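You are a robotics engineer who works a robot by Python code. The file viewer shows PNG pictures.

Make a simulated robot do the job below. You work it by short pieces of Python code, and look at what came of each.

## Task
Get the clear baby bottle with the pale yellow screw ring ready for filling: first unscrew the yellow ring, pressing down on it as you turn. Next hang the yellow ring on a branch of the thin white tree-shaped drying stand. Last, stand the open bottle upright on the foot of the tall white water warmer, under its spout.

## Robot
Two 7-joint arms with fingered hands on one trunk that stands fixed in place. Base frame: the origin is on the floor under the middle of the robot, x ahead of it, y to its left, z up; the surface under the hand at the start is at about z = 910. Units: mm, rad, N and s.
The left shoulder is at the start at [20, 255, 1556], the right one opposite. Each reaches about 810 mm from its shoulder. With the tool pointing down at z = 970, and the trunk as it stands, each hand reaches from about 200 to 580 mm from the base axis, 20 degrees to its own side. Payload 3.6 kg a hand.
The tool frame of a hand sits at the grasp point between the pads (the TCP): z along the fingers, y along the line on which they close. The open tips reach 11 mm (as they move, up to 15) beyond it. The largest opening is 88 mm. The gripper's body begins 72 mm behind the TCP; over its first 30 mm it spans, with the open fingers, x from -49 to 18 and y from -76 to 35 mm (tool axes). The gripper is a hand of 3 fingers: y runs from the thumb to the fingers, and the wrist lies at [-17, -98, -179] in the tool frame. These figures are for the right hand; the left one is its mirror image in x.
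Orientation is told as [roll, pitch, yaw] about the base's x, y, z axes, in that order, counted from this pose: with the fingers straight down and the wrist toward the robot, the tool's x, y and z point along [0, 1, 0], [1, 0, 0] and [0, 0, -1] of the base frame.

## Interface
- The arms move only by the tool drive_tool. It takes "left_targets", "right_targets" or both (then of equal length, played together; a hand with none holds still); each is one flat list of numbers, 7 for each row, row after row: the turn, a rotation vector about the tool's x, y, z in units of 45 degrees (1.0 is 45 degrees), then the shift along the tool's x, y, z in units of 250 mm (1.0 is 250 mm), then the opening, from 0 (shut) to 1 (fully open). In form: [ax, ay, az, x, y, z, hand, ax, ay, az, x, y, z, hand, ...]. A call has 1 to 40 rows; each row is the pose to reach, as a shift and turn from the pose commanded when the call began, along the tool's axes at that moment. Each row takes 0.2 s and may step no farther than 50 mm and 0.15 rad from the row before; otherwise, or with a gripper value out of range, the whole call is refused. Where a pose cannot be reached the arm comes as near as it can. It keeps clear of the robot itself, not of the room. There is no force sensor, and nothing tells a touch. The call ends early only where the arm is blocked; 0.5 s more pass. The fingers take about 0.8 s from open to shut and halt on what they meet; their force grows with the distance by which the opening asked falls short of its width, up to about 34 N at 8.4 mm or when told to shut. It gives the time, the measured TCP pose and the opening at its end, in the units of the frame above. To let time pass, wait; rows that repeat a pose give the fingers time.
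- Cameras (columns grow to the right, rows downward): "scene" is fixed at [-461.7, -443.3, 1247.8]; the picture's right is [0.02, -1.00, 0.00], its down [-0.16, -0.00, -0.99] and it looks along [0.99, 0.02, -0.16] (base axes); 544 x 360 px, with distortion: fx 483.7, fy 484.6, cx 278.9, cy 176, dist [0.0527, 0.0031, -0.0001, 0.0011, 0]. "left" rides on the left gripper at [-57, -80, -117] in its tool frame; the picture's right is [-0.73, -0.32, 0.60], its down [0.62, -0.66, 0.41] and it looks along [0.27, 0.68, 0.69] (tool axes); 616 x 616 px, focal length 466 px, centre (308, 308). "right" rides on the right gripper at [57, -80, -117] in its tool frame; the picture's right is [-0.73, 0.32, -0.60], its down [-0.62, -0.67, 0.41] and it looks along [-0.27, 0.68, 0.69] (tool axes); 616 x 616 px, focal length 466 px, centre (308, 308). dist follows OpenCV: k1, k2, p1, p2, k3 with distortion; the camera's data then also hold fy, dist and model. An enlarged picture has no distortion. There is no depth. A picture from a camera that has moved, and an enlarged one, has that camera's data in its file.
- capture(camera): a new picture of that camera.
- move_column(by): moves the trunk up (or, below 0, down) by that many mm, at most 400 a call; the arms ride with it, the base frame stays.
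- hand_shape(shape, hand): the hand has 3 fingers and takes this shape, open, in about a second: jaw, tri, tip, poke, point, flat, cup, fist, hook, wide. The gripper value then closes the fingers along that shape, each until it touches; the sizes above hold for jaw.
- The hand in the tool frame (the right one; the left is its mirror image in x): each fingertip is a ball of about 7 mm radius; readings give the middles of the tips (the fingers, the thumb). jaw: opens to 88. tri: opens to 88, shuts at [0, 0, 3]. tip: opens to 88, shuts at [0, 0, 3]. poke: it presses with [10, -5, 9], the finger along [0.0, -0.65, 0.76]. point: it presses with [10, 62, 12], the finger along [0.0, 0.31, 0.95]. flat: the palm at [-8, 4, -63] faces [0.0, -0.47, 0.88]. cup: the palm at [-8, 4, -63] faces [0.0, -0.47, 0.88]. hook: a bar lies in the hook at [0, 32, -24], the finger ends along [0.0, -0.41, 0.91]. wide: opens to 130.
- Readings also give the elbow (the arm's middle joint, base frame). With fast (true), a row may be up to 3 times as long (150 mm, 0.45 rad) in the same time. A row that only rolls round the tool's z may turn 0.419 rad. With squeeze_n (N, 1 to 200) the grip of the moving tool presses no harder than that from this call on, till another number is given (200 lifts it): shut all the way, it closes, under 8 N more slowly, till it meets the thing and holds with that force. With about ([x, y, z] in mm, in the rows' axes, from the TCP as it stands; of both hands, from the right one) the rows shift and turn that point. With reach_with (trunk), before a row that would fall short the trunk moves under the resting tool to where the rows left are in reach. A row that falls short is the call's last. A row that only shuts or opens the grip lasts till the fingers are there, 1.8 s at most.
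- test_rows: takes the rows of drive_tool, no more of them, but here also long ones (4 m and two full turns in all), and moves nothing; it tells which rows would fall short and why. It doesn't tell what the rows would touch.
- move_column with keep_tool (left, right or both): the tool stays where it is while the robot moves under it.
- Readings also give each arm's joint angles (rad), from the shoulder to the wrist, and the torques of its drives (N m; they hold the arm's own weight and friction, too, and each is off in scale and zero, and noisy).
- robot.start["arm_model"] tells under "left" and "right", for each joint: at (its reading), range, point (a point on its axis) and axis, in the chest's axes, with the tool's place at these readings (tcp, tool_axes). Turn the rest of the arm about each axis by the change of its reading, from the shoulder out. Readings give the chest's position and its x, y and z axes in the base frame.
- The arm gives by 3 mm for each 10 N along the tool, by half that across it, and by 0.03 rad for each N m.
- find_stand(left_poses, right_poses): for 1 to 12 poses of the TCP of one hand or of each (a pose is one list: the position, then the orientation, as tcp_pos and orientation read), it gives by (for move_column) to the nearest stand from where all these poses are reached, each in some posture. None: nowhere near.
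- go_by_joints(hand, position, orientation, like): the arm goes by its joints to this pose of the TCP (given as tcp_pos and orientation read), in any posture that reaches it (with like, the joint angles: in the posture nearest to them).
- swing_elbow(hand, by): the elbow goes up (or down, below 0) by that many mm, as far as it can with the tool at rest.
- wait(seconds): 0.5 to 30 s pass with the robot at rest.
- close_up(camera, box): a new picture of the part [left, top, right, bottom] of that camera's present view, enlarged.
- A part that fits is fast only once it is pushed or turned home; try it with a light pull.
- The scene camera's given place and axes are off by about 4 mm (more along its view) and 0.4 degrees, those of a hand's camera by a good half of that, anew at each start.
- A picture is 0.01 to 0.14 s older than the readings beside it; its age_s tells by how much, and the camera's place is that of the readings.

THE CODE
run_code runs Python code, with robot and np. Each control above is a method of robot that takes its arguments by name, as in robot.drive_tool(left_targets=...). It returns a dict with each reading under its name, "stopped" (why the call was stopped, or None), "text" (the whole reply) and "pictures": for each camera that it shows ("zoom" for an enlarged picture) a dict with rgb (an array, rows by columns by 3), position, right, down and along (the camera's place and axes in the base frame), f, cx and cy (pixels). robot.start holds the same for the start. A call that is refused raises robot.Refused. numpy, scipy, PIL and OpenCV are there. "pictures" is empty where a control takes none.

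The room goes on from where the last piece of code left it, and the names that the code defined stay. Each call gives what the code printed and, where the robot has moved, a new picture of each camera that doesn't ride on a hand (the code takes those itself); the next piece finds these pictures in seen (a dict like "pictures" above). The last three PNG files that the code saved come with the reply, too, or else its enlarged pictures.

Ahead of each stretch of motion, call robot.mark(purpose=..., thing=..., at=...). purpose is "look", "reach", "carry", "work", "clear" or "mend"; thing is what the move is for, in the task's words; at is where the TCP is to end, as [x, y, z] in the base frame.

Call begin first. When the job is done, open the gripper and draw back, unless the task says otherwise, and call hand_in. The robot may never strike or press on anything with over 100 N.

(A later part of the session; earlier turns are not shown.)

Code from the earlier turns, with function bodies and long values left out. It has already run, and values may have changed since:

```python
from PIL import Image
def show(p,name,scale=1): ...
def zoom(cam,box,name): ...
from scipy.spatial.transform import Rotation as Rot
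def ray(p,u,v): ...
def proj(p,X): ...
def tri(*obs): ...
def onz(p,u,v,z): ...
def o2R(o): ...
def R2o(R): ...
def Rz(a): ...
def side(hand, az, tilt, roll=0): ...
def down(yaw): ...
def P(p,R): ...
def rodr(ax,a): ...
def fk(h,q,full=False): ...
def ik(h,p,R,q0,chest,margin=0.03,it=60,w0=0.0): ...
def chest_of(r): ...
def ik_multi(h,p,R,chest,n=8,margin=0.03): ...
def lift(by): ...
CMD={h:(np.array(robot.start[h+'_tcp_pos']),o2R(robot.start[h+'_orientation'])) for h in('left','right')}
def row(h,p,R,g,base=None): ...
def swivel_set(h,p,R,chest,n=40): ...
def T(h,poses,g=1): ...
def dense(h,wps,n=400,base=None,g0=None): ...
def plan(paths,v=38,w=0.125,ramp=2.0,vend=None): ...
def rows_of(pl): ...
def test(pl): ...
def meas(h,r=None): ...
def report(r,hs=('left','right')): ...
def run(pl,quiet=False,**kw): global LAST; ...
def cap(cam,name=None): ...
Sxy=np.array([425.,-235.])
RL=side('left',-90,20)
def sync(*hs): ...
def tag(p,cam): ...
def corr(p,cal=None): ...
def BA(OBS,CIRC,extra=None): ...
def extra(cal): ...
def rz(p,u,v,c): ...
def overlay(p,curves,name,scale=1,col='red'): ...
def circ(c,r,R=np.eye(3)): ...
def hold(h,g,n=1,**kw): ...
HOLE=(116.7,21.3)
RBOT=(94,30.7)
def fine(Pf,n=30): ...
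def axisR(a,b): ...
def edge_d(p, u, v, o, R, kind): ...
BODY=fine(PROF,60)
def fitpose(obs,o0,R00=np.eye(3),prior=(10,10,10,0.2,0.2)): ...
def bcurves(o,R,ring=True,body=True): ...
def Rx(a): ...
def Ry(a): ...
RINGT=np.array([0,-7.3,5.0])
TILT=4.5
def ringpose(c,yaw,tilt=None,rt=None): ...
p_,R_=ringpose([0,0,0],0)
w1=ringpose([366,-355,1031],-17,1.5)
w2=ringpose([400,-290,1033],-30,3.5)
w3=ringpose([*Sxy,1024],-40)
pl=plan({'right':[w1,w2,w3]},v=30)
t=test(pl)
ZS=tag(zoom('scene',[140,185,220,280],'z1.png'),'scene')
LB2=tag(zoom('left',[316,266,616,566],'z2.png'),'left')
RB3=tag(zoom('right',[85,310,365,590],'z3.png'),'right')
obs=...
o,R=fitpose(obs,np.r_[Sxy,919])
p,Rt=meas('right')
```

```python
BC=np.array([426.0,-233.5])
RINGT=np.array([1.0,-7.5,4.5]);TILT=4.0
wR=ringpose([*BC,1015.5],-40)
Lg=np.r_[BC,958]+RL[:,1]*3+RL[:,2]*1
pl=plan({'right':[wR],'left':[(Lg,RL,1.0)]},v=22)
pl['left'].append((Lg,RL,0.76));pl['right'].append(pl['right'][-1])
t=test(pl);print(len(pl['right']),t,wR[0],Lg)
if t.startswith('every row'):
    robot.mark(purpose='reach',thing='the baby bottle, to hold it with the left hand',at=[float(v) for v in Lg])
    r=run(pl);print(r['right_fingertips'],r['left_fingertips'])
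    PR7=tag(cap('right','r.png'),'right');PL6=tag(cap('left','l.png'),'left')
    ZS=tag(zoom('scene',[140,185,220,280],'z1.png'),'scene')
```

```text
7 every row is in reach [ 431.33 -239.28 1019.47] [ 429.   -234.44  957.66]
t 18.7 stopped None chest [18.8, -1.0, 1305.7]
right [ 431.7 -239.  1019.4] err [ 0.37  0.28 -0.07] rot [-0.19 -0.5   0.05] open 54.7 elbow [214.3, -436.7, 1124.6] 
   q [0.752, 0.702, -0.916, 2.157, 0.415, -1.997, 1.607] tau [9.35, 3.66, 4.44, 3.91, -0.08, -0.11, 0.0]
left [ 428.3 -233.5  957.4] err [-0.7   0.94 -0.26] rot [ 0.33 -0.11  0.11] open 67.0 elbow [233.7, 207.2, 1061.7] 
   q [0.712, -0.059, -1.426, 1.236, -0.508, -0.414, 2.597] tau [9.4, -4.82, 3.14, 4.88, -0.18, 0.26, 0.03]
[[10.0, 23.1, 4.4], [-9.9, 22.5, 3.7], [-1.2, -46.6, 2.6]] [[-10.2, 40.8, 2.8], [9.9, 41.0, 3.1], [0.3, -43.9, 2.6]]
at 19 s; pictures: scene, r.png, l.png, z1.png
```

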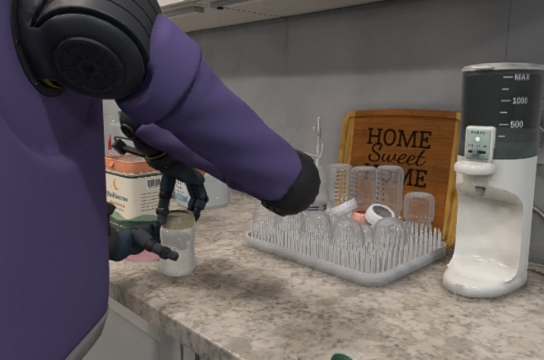

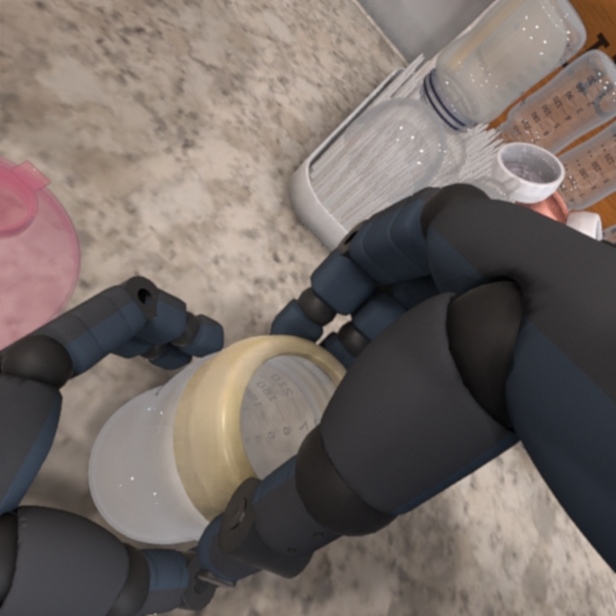

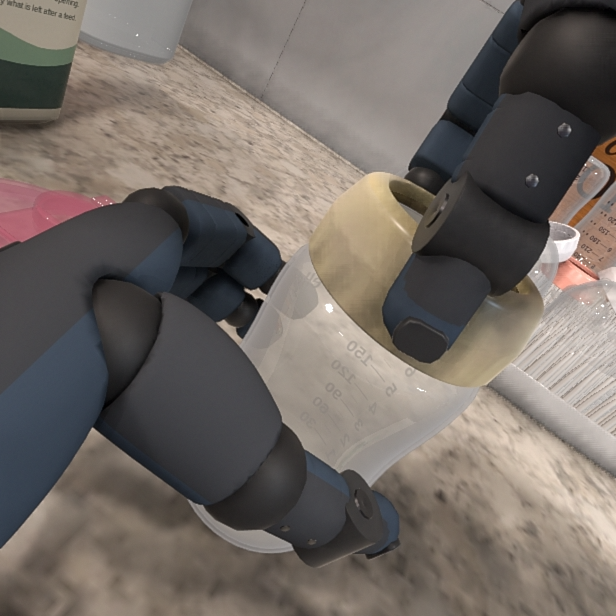

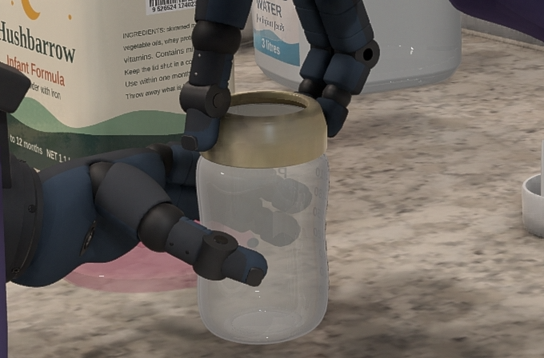

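```python
robot.mark(purpose='reach',thing='the baby bottle, to hold it with the left hand',at=[float(v) for v in Lg])
r=run({'left':[(*CMD['left'],0.62),(*CMD['left'],0.48)],'right':[(*CMD['right'],0.55),(*CMD['right'],0.48)]});print(r['right_fingertips'],r['left_fingertips'])
PR8=tag(cap('right','r.png'),'right');PL7=tag(cap('left','l.png'),'left')
ZS=tag(zoom('scene',[140,185,220,280],'z1.png'),'scene')
```

```text
t 20.1 stopped None chest [18.5, -0.9, 1305.7]
left [ 425.8 -234.1  955.4] err [-3.2   0.34 -2.26] rot [ 0.33 -0.11 -0.11] open 54.1 elbow [228.2, 209.4, 1063.4] 
   q [0.71, -0.058, -1.428, 1.239, -0.508, -0.414, 2.597] tau [9.74, -4.07, 4.72, 3.91, -0.26, -0.37, 0.14]
right [ 431.9 -240.2 1021. ] err [ 0.57 -0.92  1.53] rot [-0.32 -0.47 -0.11] open 53.7 elbow [214.3, -436.7, 1124.6] 
   q [0.754, 0.702, -0.915, 2.155, 0.415, -1.997, 1.606] tau [9.23, 3.32, 3.62, 3.85, 0.33, -0.35, -0.08]
[[9.5, 23.7, 4.3], [-10.3, 24.0, 3.7], [0.3, -44.3, 2.8]] [[-10.4, 35.2, 2.9], [9.9, 34.8, 2.9], [-0.1, -36.5, 4.0]]
at 20 s; pictures: scene, r.png, l.png, z1.png
```

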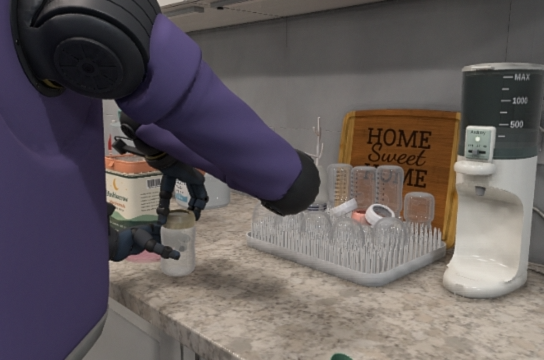

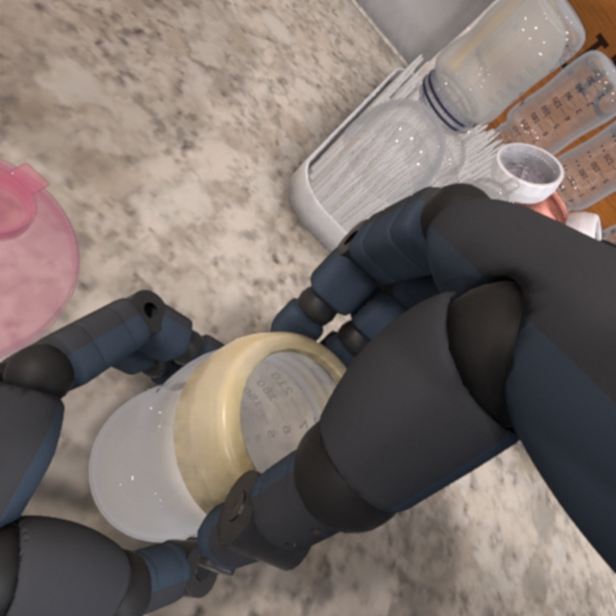

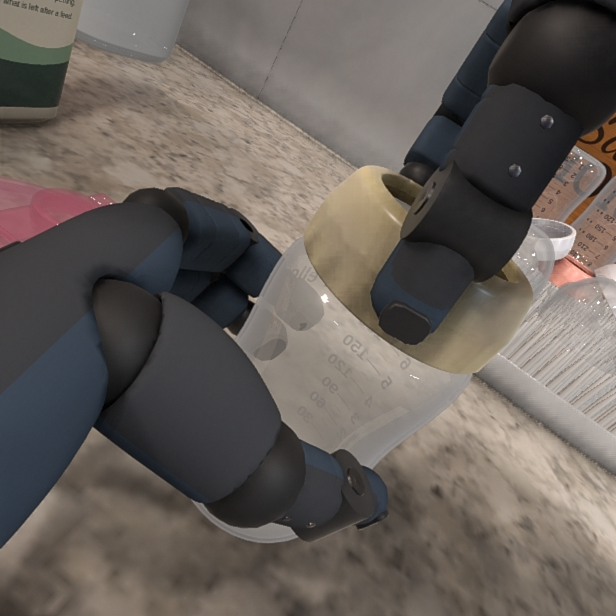

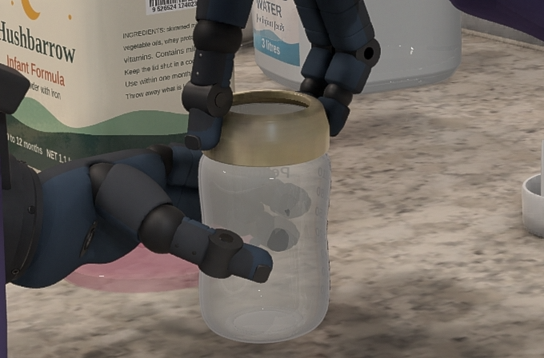

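```python
LZ0=tag(zoom('left',[256,150,556,450],'z0.png'),'left')
def turn_rows(y0,y1,z0,z1,step=9.0,g=0.48,ramp=1.5):
    N=int(np.ceil(abs(y1-y0)/step+ramp));t=np.arange(N)+.5;sp=np.minimum(1,np.minimum(t/ramp,(N-t)/ramp));f=np.cumsum(sp)/sp.sum()
    return [(*ringpose([*BC,z0+(z1-z0)*k],y0+(y1-y0)*k),g) for k in f]
ps=[(*ringpose([*BC,1012],-40),0.48),(*ringpose([*BC,1008.5],-40),0.48)]+turn_rows(-40,10,1008.5,1008.5,step=8)
pl={'right':ps};t=test(pl);print(len(ps),t)
if t.startswith('every row'):
    robot.mark(purpose='work',thing='the yellow ring: press down and unscrew',at=[float(v) for v in ps[-1][0]])
    r=run(pl,quiet=True);report(r);print(r['right_fingertips'],r['left_fingertips'])
    PR9=tag(cap('right','r.png'),'right')
    LZ1=tag(zoom('left',[256,150,556,450],'z2.png'),'left')
    Image.fromarray(np.hstack([LZ0['rgb'],LZ1['rgb']])).save('z2.png')
    ZS=tag(zoom('scene',[140,185,220,280],'z1.png'),'scene')
```

```text
10 every row is in reach
t 22.5 stopped None chest [18.2, -1.7, 1305.9]
left [ 428.7 -235.8  955.8] err [-0.3  -1.36 -1.86] rot [0.16 0.23 0.11] open 50.4 elbow [229.8, 207.3, 1061.9] 
   q [0.707, -0.068, -1.421, 1.222, -0.513, -0.408, 2.602] tau [9.62, -3.8, 3.43, 4.8, -0.29, 0.22, 0.01]
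right [ 437.2 -231.6 1020.2] err [3.35 1.53 7.73] rot [ 0.13 -1.07 -0.37] open 53.9 elbow [182.6, -497.8, 1166.9] 
   q [0.766, 0.951, -0.937, 2.182, 0.681, -1.354, 0.881] tau [3.83, 9.48, 0.43, -1.77, 0.63, -1.38, -0.27]
[[9.5, 23.7, 4.3], [-10.3, 24.0, 3.7], [-5.9, -43.8, 2.0]] [[-10.4, 35.2, 2.9], [9.9, 34.8, 2.9], [-1.2, -35.7, 3.8]]
at 22 s; pictures: scene, r.png, z2.png, z1.png
```

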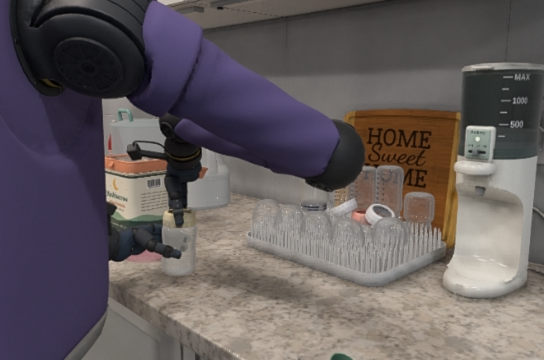

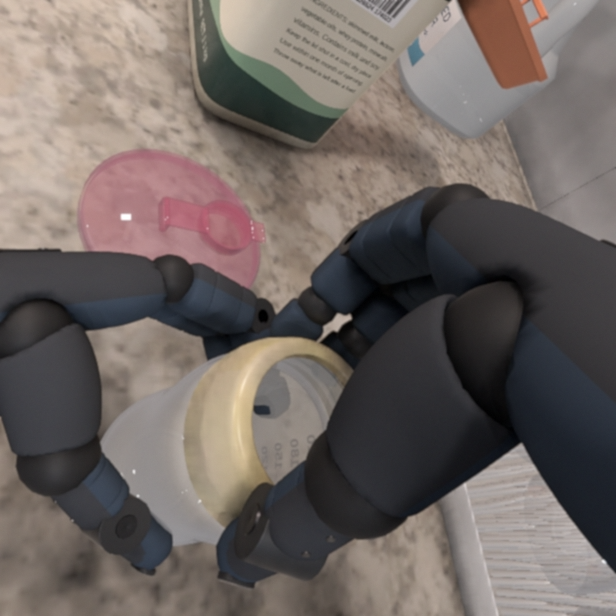

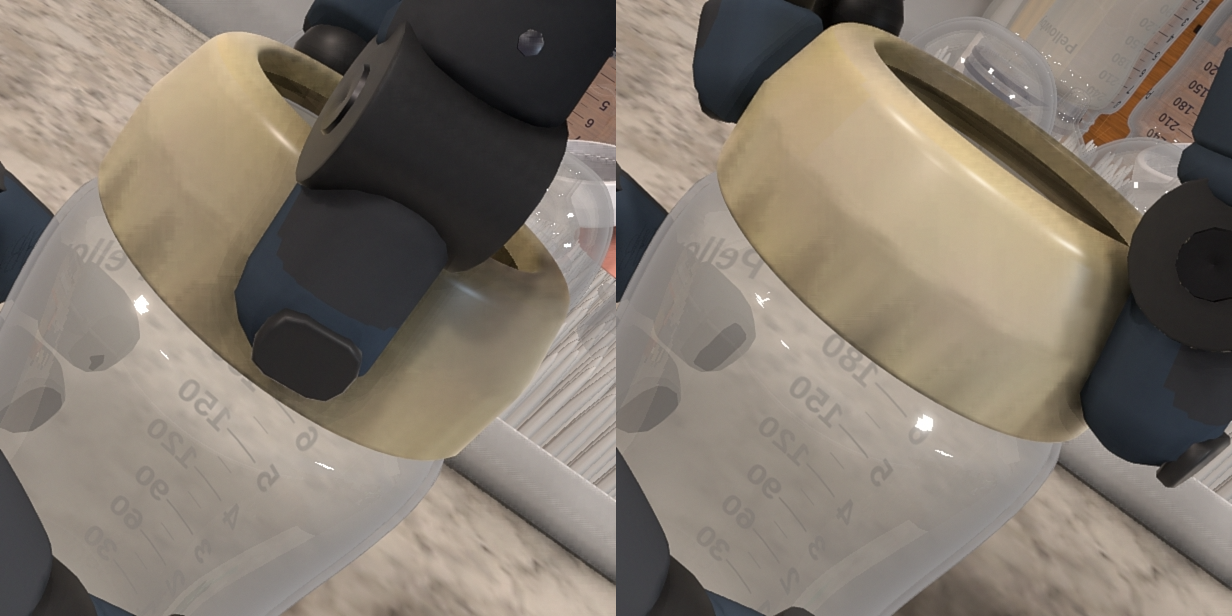

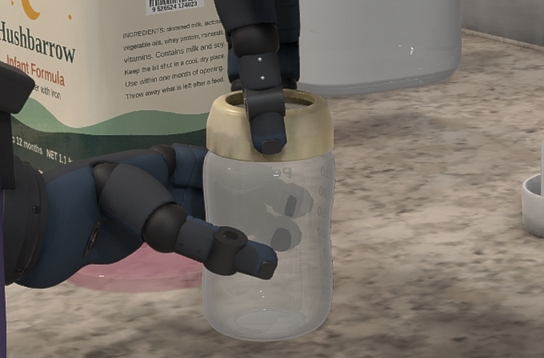

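```python
RB4=tag(zoom('right',[85,310,365,590],'z0.png'),'right')
def enh(a,lo,hi): return np.clip((a.astype(float)-lo)/(hi-lo)*255,0,255).astype(np.uint8)
Image.fromarray(np.hstack([enh(RB3['rgb'],100,220),enh(RB4['rgb'],100,220)])).save('z1.png')
a=np.dstack([LZ0['rgb'].mean(2),LZ1['rgb'].mean(2),LZ1['rgb'].mean(2)]).astype(np.uint8);Image.fromarray(a).resize((1000,1000)).save('z2.png')
ZS2=tag(zoom('scene',[153,200,207,245],'z3.png'),'scene')
```

```text
at 22 s; pictures: z1.png, z2.png, z3.png
```

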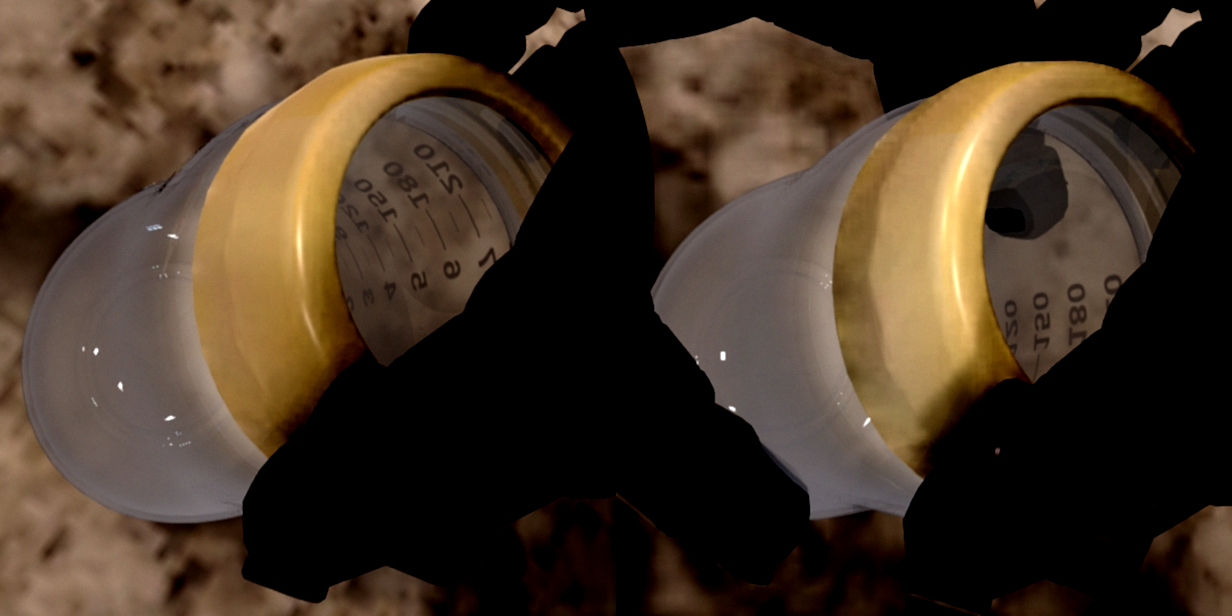

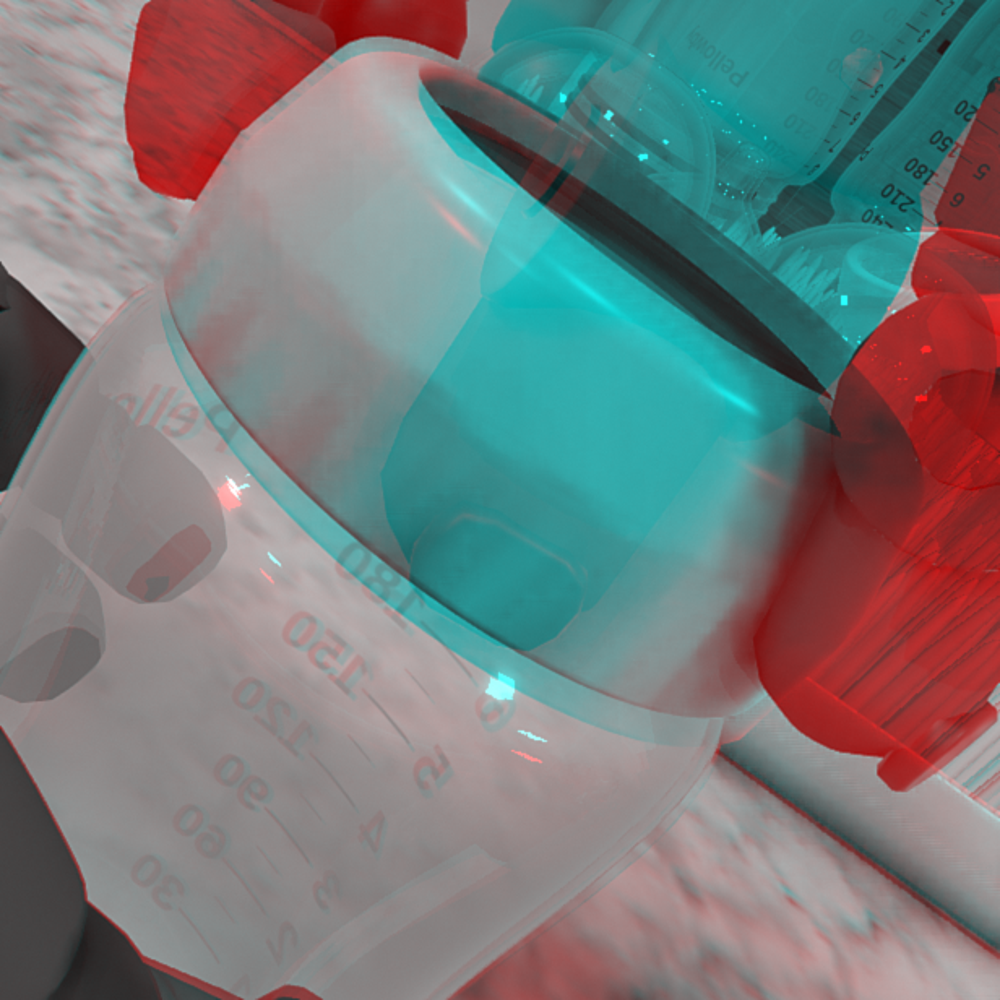

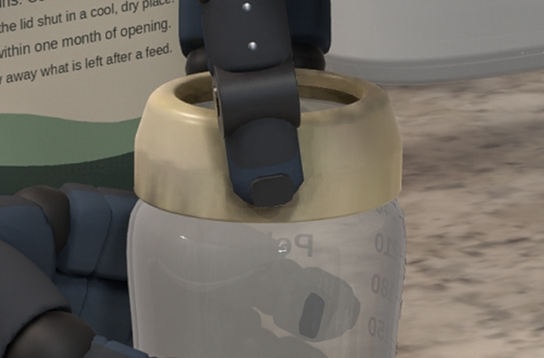

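```python
def turn2(y0,y1,z0,z1,BC1,RT1,step=9.0,g=0.48,ramp=1.5):
    global BC,RINGT
    N=int(np.ceil(abs(y1-y0)/step+ramp));t=np.arange(N)+.5;sp=np.minimum(1,np.minimum(t/ramp,(N-t)/ramp));f=np.cumsum(sp)/sp.sum()
    out=[]
    for i,k in enumerate(f):
        b=min(1,(i+1)/3)
        out.append((*ringpose([*(BC+(np.array(BC1)-BC)*b),z0+(z1-z0)*k],y0+(y1-y0)*k,rt=RINGT+(np.array(RT1)-RINGT)*b),g))
    return out
BC1=[428.0,-234.5];RT1=[-1.0,-4.8,4.5]
ps=turn2(10,135,1008.5,1010.5,BC1,RT1,step=8)
pl={'right':ps};t=test(pl);print(len(ps),t)
def views(tagn=''):
    global LZ,ZS,PRn
    PRn=tag(cap('right','r.png'),'right')
    LZ=tag(zoom('left',[256,150,556,450],'z0.png'),'left')
    Image.fromarray(np.hstack([LZ0['rgb'],LZ['rgb']])).save('z2.png')
    ZS=tag(zoom('scene',[140,185,220,280],'z1.png'),'scene')
if t.startswith('every row'):
    BC=np.array(BC1);RINGT=np.array(RT1)
    robot.mark(purpose='work',thing='the yellow ring: press down and unscrew',at=[float(v) for v in ps[-1][0]])
    r=run(pl,quiet=True);report(r);print(r['right_fingertips'],r['left_fingertips'])
    views()
```

```text
18 every row is in reach
t 26.4 stopped None chest [18.1, -1.9, 1306.1]
left [ 428.4 -234.8  956.2] err [-0.6  -0.36 -1.46] rot [0.1  0.34 0.23] open 50.0 elbow [232.2, 204.4, 1063.4] 
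   q [0.707, -0.066, -1.417, 1.218, -0.513, -0.401, 2.604] tau [8.3, -4.17, 3.22, 5.57, -0.41, 0.48, -0.08]
right [ 420.8 -229.8 1019. ] err [-2.89  1.8   4.35] rot [ 0.96  0.15 -0.09] open 54.4 elbow [256.8, -448.2, 1191.3] 
   q [1.073, 0.742, -1.087, 1.564, 1.772, -1.679, -1.59] tau [10.99, 5.79, 2.82, -1.04, -2.79, -0.05, -0.12]
[[9.5, 23.7, 4.3], [-10.3, 24.8, 3.8], [-0.2, -43.1, 3.1]] [[-9.9, 36.4, 3.8], [10.0, 36.3, 3.5], [0.9, -34.5, 1.5]]
at 26 s; pictures: scene, z0.png, z2.png, z1.png
```

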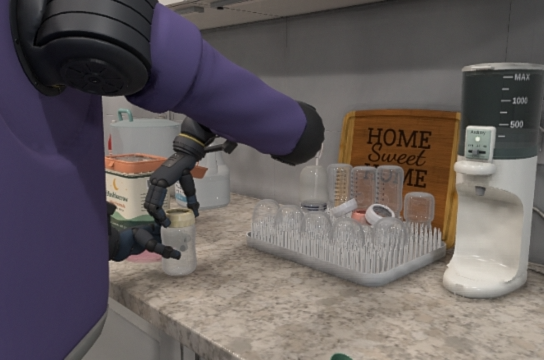

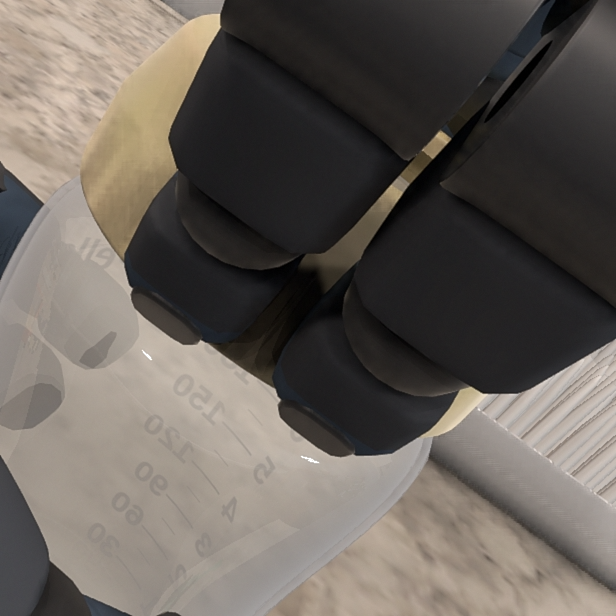

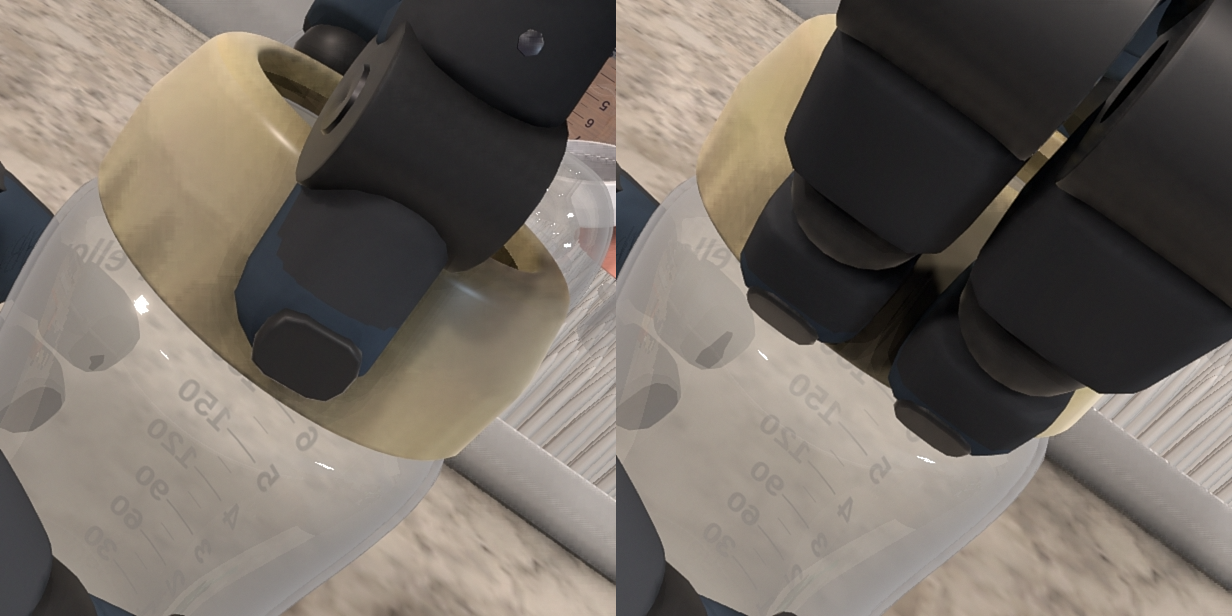

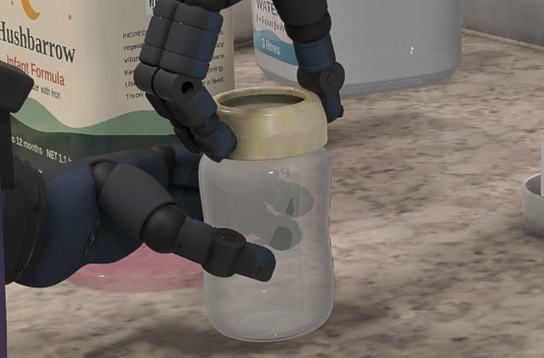

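```python
p0,R0_=CMD['right']
ps=[(p0+[0,0,5],R0_,0.48),(p0+[0,0,11],R0_,0.48)]
robot.mark(purpose='work',thing='the yellow ring: lift it off the bottle',at=[float(v) for v in ps[-1][0]])
r=run({'right':ps},quiet=True);report(r);print(r['right_fingertips'],r['left_fingertips'])
views()
```

```text
t 27.3 stopped None chest [20.4, -1.3, 1305.6]
left [ 429.6 -234.9  959.1] err [ 0.6  -0.46  1.44] rot [-0.3   0.11 -0.11] open 49.5 elbow [231.4, 204.5, 1065.7] 
   q [0.709, -0.066, -1.417, 1.225, -0.515, -0.401, 2.604] tau [6.45, -2.44, 2.44, 4.01, -0.18, 0.24, -0.1]
right [ 420.7 -230.  1023.6] err [-2.99  1.6  -2.05] rot [0.52 0.44 0.16] open 54.2 elbow [256.0, -444.1, 1190.7] 
   q [1.08, 0.742, -1.086, 1.567, 1.775, -1.691, -1.581] tau [15.98, 6.42, 6.65, 0.86, -0.88, -0.4, -0.02]
[[10.4, 25.3, 4.4], [-10.3, 24.8, 3.8], [-0.2, -43.1, 3.1]] [[-9.9, 36.4, 3.8], [10.0, 36.3, 3.5], [0.9, -34.5, 1.5]]
at 27 s; pictures: scene, z0.png, z2.png, z1.png
```

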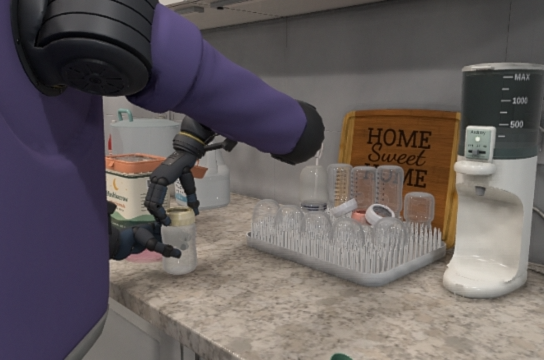

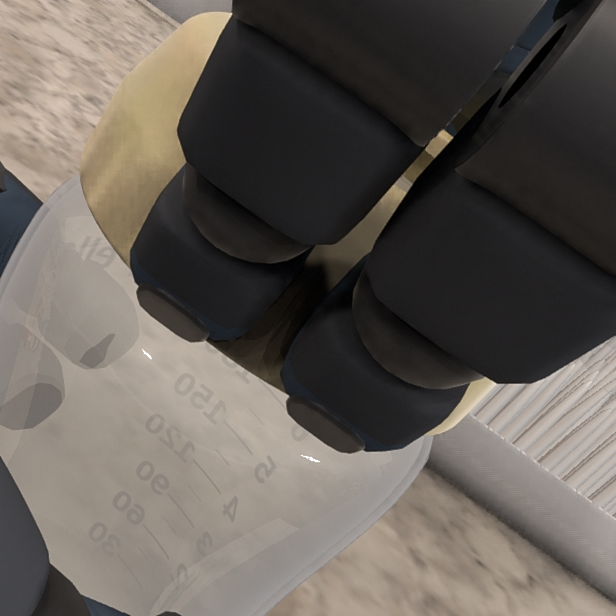

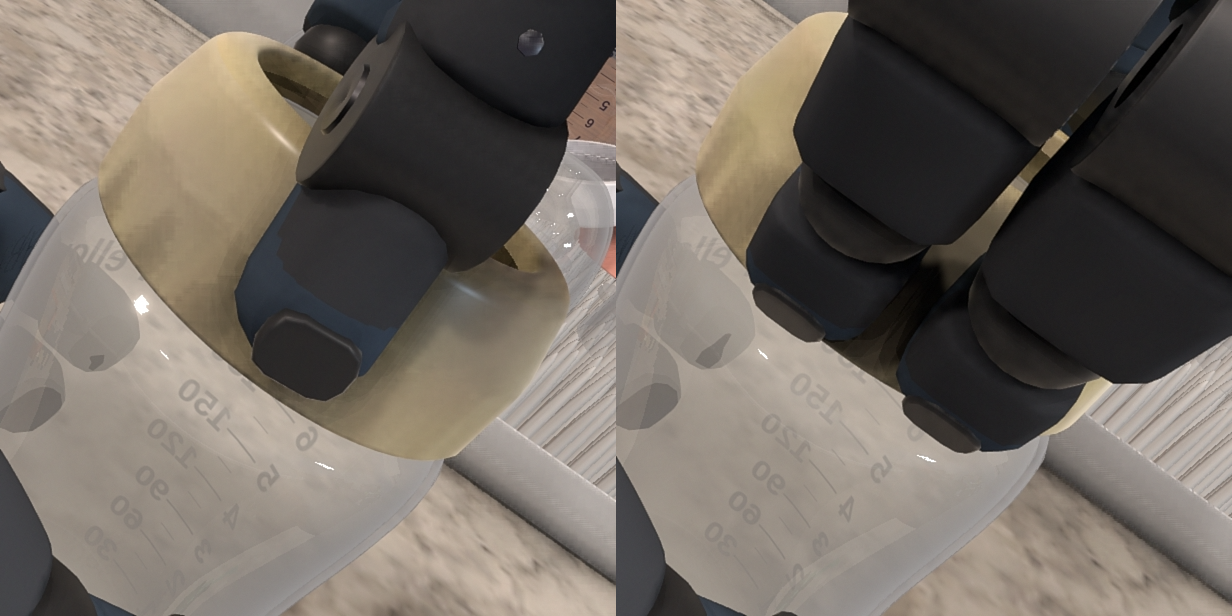

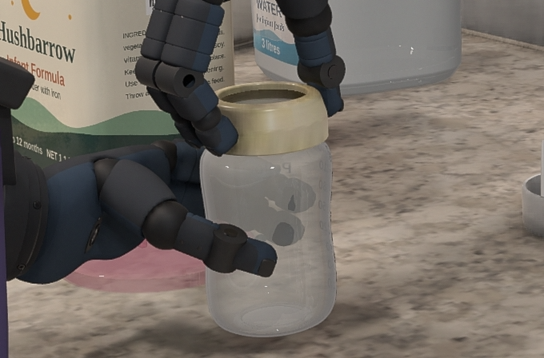

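```python
p0,R0_=CMD['right']
RC=np.array([428.0,-235.0]);ZG2=1022.0
pA=p0+[0,0,-4.5]
ps=[(pA,R0_,0.48),(pA,R0_,0.95)]
pc=np.r_[RC,ZG2]
ps+=[((pA+pc)/2,down(131)@Rx(2),0.95),(pc,down(123.5),0.95)]
ys=123.5-np.cumsum([12,16,17,17,17,17,17,17,16,11,6.5])
ps+=[(pc,down(y),0.95) for y in ys]
print(ys[-1])
pl={'right':ps};t=test(pl);print(len(ps),t)
if t.startswith('every row'):
    robot.mark(purpose='work',thing='the yellow ring: new grip for the next turn',at=[float(v) for v in pc])
    r=run(pl,quiet=True);report(r);print(r['right_fingertips'],r['left_fingertips'])
    views();RB5=tag(zoom('right',[85,310,365,590],'z3.png'),'right')
```

```text
-40.0
15 every row is in reach
t 32.2 stopped None chest [19.5, -1.6, 1305.4]
left [ 428.8 -234.8  956.3] err [-0.2  -0.36 -1.36] rot [ 0.04 -0.   -0.17] open 49.3 elbow [228.9, 207.3, 1060.6] 
   q [0.709, -0.059, -1.421, 1.232, -0.511, -0.403, 2.601] tau [8.02, -4.82, 3.1, 4.75, -0.18, 0.24, 0.01]
right [ 428.8 -233.6 1019.8] err [ 0.8  1.4 -2.2] rot [ 0.18 -0.23 -0.05] open 79.8 elbow [226.5, -438.8, 1136.3] 
   q [0.813, 0.714, -1.031, 2.187, 0.387, -2.011, 1.689] tau [10.55, 2.7, 4.61, 3.38, -0.74, -0.1, 0.03]
[[9.5, 49.3, 3.3], [-9.6, 48.8, 3.6], [0.0, -50.4, 1.3]] [[-9.9, 36.4, 3.8], [10.0, 36.3, 3.5], [0.3, -35.4, 1.5]]
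at 32 s; pictures: scene, z2.png, z1.png, z3.png
```

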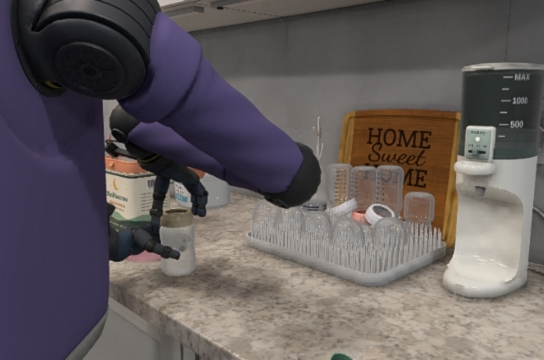

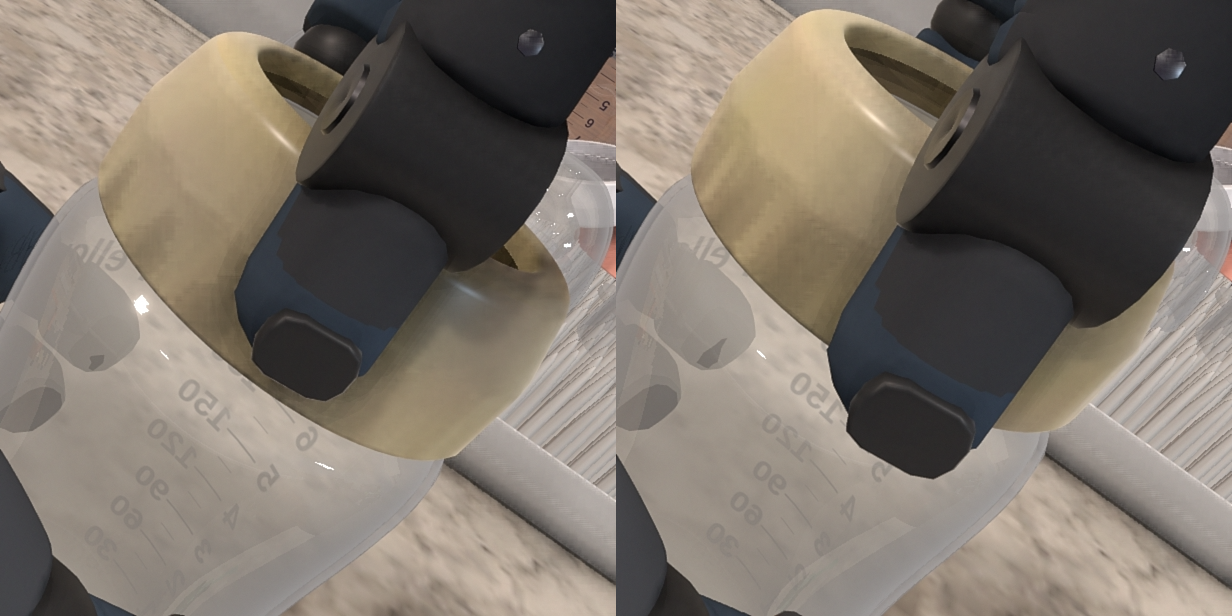

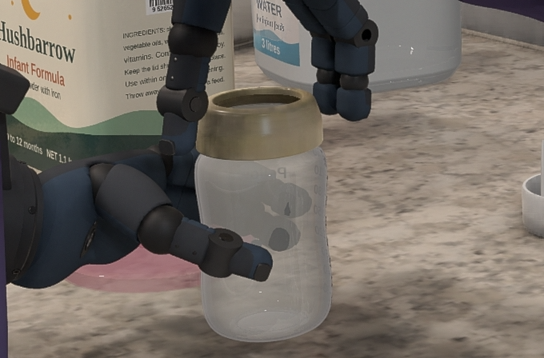

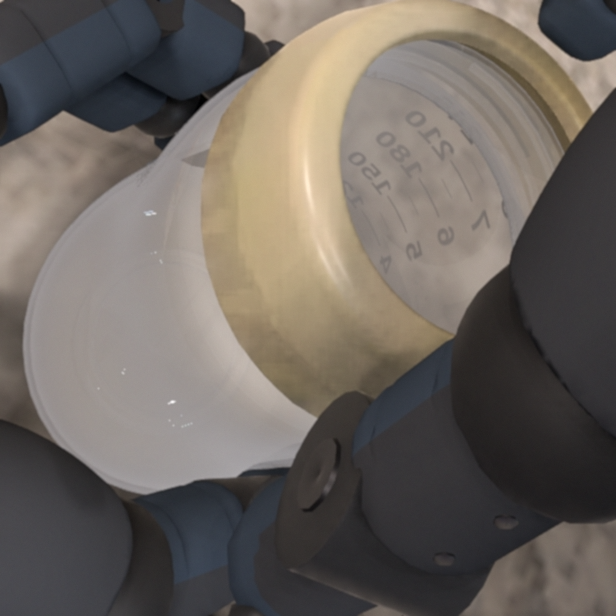

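```python
obs=[(RB5,HOLE,[(340,160),(355,95),(385,52),(425,40),(490,60),(545,112),(360,245),(400,297),(445,331)]),
(RB5,RBOT,[(201,215),(215,305),(255,365),(312,413)])]
o,R=fitpose(obs,np.r_[RC,912],prior=(10,10,10,0.02,0.02));c=o+R[:,2]*105;print(c,R[:,2])
for p_,k,pts in obs: print(p_['cam'],np.round([edge_d(p_,u,v,o,R,k) for u,v in pts],1))
p,Rt=meas('right');print('ring in tool',Rt.T@(c-p),Rt.T@R[:,2])
obs3=[(RB3,HOLE,[(335,235),(348,310),(357,150),(402,105),(450,95),(512,118),(547,155),(375,360)]),
(RB3,RBOT,[(194,280),(207,360),(238,425),(265,455)])]
o,R=fitpose(obs3,np.r_[Sxy,919],prior=(10,10,10,0.02,0.02));c=o+R[:,2]*105
Rc=np.c_[RB3['right'],RB3['down'],RB3['along']];Rc5=np.c_[RB5['right'],RB5['down'],RB5['along']]
c5=RB5['position']+Rc5@Rc.T@(c-RB3['position']);print('first grip, ring in tool',Rt.T@(c5-p))
```

```text
rms mm 0.32 sd [1.8  1.5  0.84 1.24 1.49]
[ 432.48 -233.94 1011.69] [-0.   -0.01  1.  ]
right [-0.2 -0.3  0.6  0.4 -0.3 -0.3  0.  -0.1  0.4]
right [-0.5  0.2 -0.1  0. ]
ring in tool [2.06 3.03 8.13] [-0.01  0.01 -1.  ]
rms mm 0.24 sd [1.94 1.44 0.92 1.26 1.65]
first grip, ring in tool [-1.74 -5.4   6.86]
at 32 s; pictures: none, as the robot has not moved
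```

```python
pc=np.array([432.4,-233.6,1022.5])
ps=[(pc,down(-40),0.8),(pc,down(-40),0.64),(pc,down(-40),0.48)]
robot.mark(purpose='work',thing='the yellow ring: new grip for the next turn',at=[float(v) for v in pc])
r=run({'right':ps},quiet=True);report(r);print(r['right_fingertips'],r['left_fingertips'])
views();RB6=tag(zoom('right',[85,310,365,590],'z3.png'),'right')
```

```text
t 33.8 stopped None chest [19.5, -1.6, 1305.4]
left [ 428.3 -234.7  955.9] err [-0.7  -0.26 -1.76] rot [ 0.04  0.29 -0.29] open 49.2 elbow [232.0, 207.2, 1063.7] 
   q [0.714, -0.061, -1.424, 1.229, -0.503, -0.403, 2.601] tau [8.34, -4.55, 2.17, 5.58, -0.18, 0.55, -0.09]
right [ 430.6 -233.7 1021.2] err [-1.8 -0.1 -1.3] rot [0.16 0.01 0.18] open 50.1 elbow [224.8, -442.5, 1133.3] 
   q [0.819, 0.705, -1.03, 2.173, 0.389, -2.007, 1.682] tau [11.49, 4.95, 5.32, 2.46, -1.47, 0.06, 0.1]
[[10.1, 33.0, 2.7], [-10.1, 32.9, 3.7], [0.6, -34.5, 2.9]] [[-9.9, 36.4, 3.8], [10.0, 36.3, 3.5], [-1.3, -35.3, 1.9]]
at 34 s; pictures: scene, z2.png, z1.png, z3.png
```

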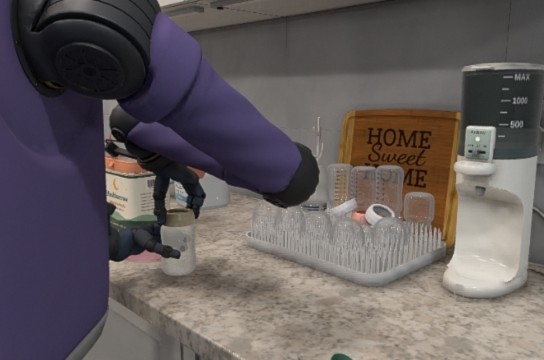

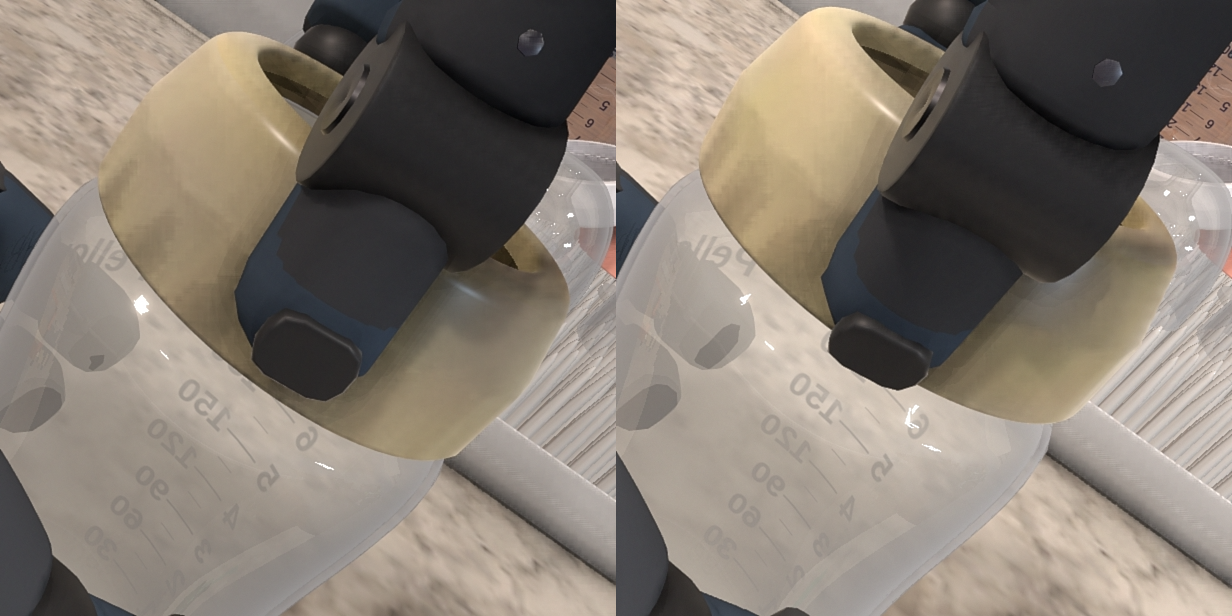

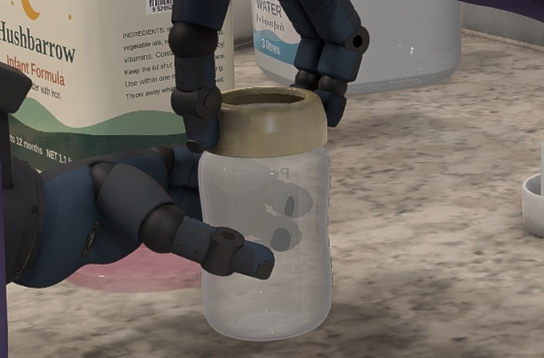

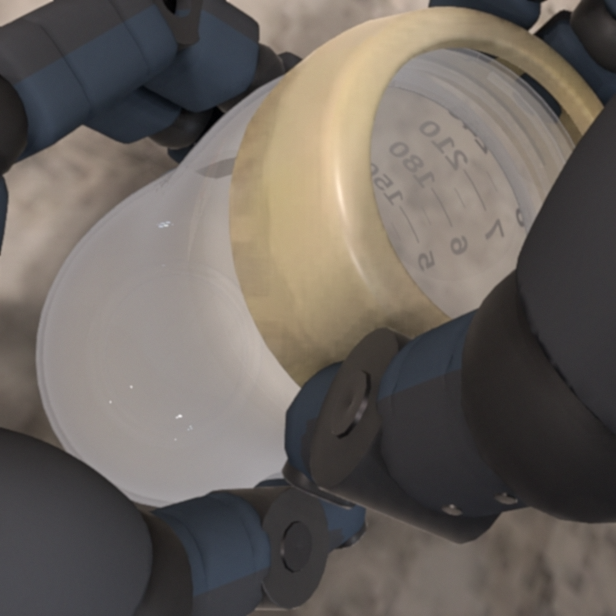

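```python
TILT=0.0;BC=np.array([430.8,-233.5]);RINGT=np.array([0,1.5,0.0])
ps=[(*ringpose([*BC,1018.5],-40),0.48),(*ringpose([*BC,1015],-40),0.48)]+turn2(-40,135,1015,1016.5,[429.5,-233.5],[0,2.2,0],step=8.3)
pl={'right':ps};t=test(pl);print(len(ps),t)
if t.startswith('every row'):
    BC=np.array([429.5,-233.5]);RINGT=np.array([0,2.2,0])
    robot.mark(purpose='work',thing='the yellow ring: press down and unscrew',at=[float(v) for v in ps[-1][0]])
    r=run(pl,quiet=True);report(r);print(r['right_fingertips'],r['left_fingertips'])
    views();RB7=tag(zoom('right',[85,310,365,590],'z3.png'),'right')
```

```text
25 every row is in reach
t 39.2 stopped None chest [17.2, -0.4, 1305.7]
left [ 428.5 -234.4  956.2] err [-0.5   0.04 -1.46] rot [0.1  0.17 0.06] open 49.2 elbow [230.1, 206.3, 1065.4] 
   q [0.709, -0.063, -1.419, 1.223, -0.51, -0.401, 2.602] tau [7.15, -5.75, 2.41, 5.73, -0.35, 0.88, -0.07]
right [ 429.8 -233.8 1020.4] err [-1.26  1.26  3.9 ] rot [ 0.57  0.16 -0.3 ] open 48.5 elbow [262.9, -444.1, 1203.3] 
   q [1.143, 0.738, -1.176, 1.463, 1.874, -1.667, -1.658] tau [11.09, 3.98, 2.79, -1.13, -2.68, 0.55, -0.27]
[[10.2, 34.5, 2.7], [-10.1, 33.8, 2.6], [-1.2, -34.0, 3.0]] [[-9.9, 36.4, 3.8], [10.0, 36.3, 3.5], [-0.7, -35.2, 1.5]]
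at 39 s; pictures: scene, z2.png, z1.png, z3.png
```

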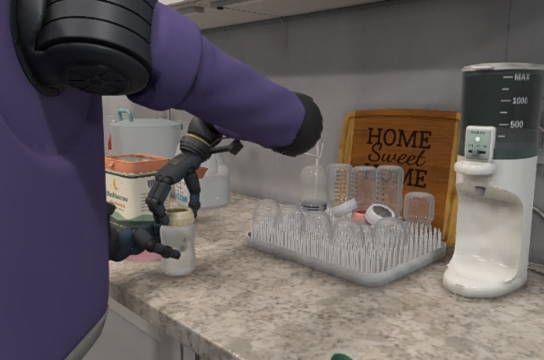

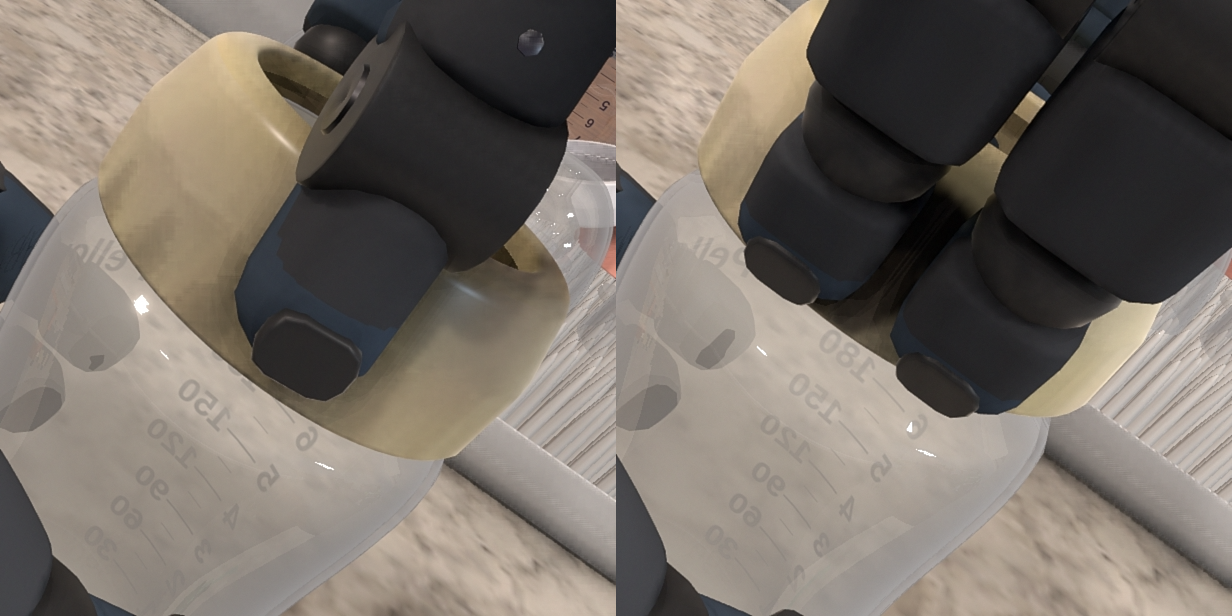

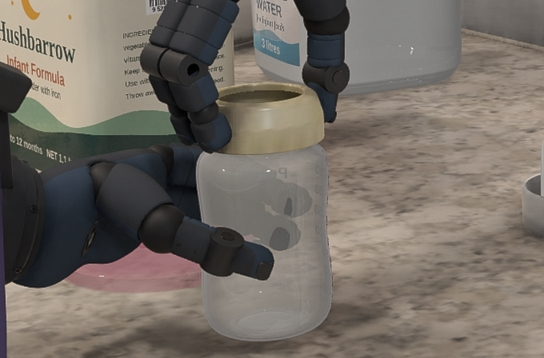

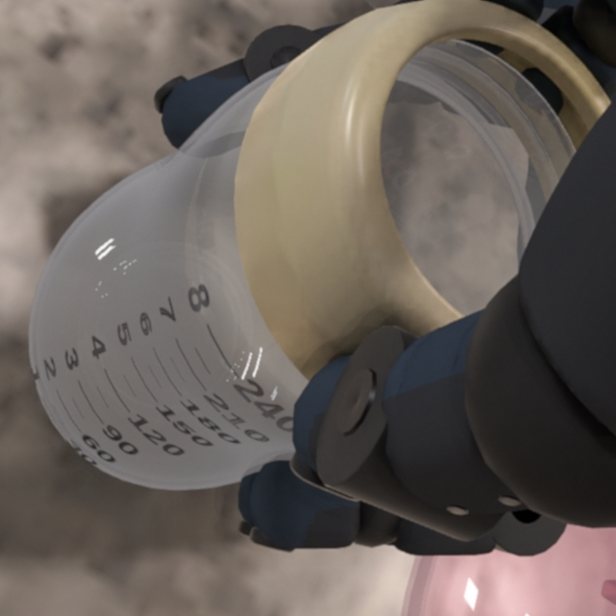

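```python
p0,R0_=CMD['right']
ps=[(p0+[0,0,5],R0_,0.48),(p0+[0,0,11],R0_,0.48)]
robot.mark(purpose='work',thing='the yellow ring: lift it off the bottle',at=[float(v) for v in ps[-1][0]])
r=run({'right':ps},quiet=True);report(r);print(r['right_fingertips'],r['left_fingertips'])
LZp=LZ;views();Image.fromarray(np.hstack([LZp['rgb'],LZ['rgb']])).save('z2.png');RB8=tag(zoom('right',[85,310,365,590],'z3.png'),'right')
```

```text
t 39.9 stopped None chest [20.2, -1.3, 1304.9]
left [ 429.1 -234.4  958.1] err [0.1  0.04 0.44] rot [-0.13  0.23 -0.06] open 49.2 elbow [230.1, 206.3, 1065.4] 
   q [0.71, -0.063, -1.421, 1.23, -0.508, -0.405, 2.601] tau [6.59, -3.0, 1.62, 4.7, -0.21, 0.38, -0.18]
right [ 429.8 -232.7 1024.4] err [-1.26  2.36 -3.1 ] rot [ 0.12  0.45 -0.24] open 48.8 elbow [264.7, -444.9, 1206.3] 
   q [1.148, 0.74, -1.173, 1.473, 1.874, -1.674, -1.646] tau [16.59, 4.73, 7.08, 2.17, -0.04, 0.07, -0.02]
[[10.2, 34.5, 2.7], [-10.1, 33.8, 2.6], [-1.2, -34.0, 3.0]] [[-9.9, 36.4, 3.8], [10.0, 36.3, 3.5], [-0.7, -35.2, 1.5]]
at 40 s; pictures: scene, z1.png, z2.png, z3.png
```

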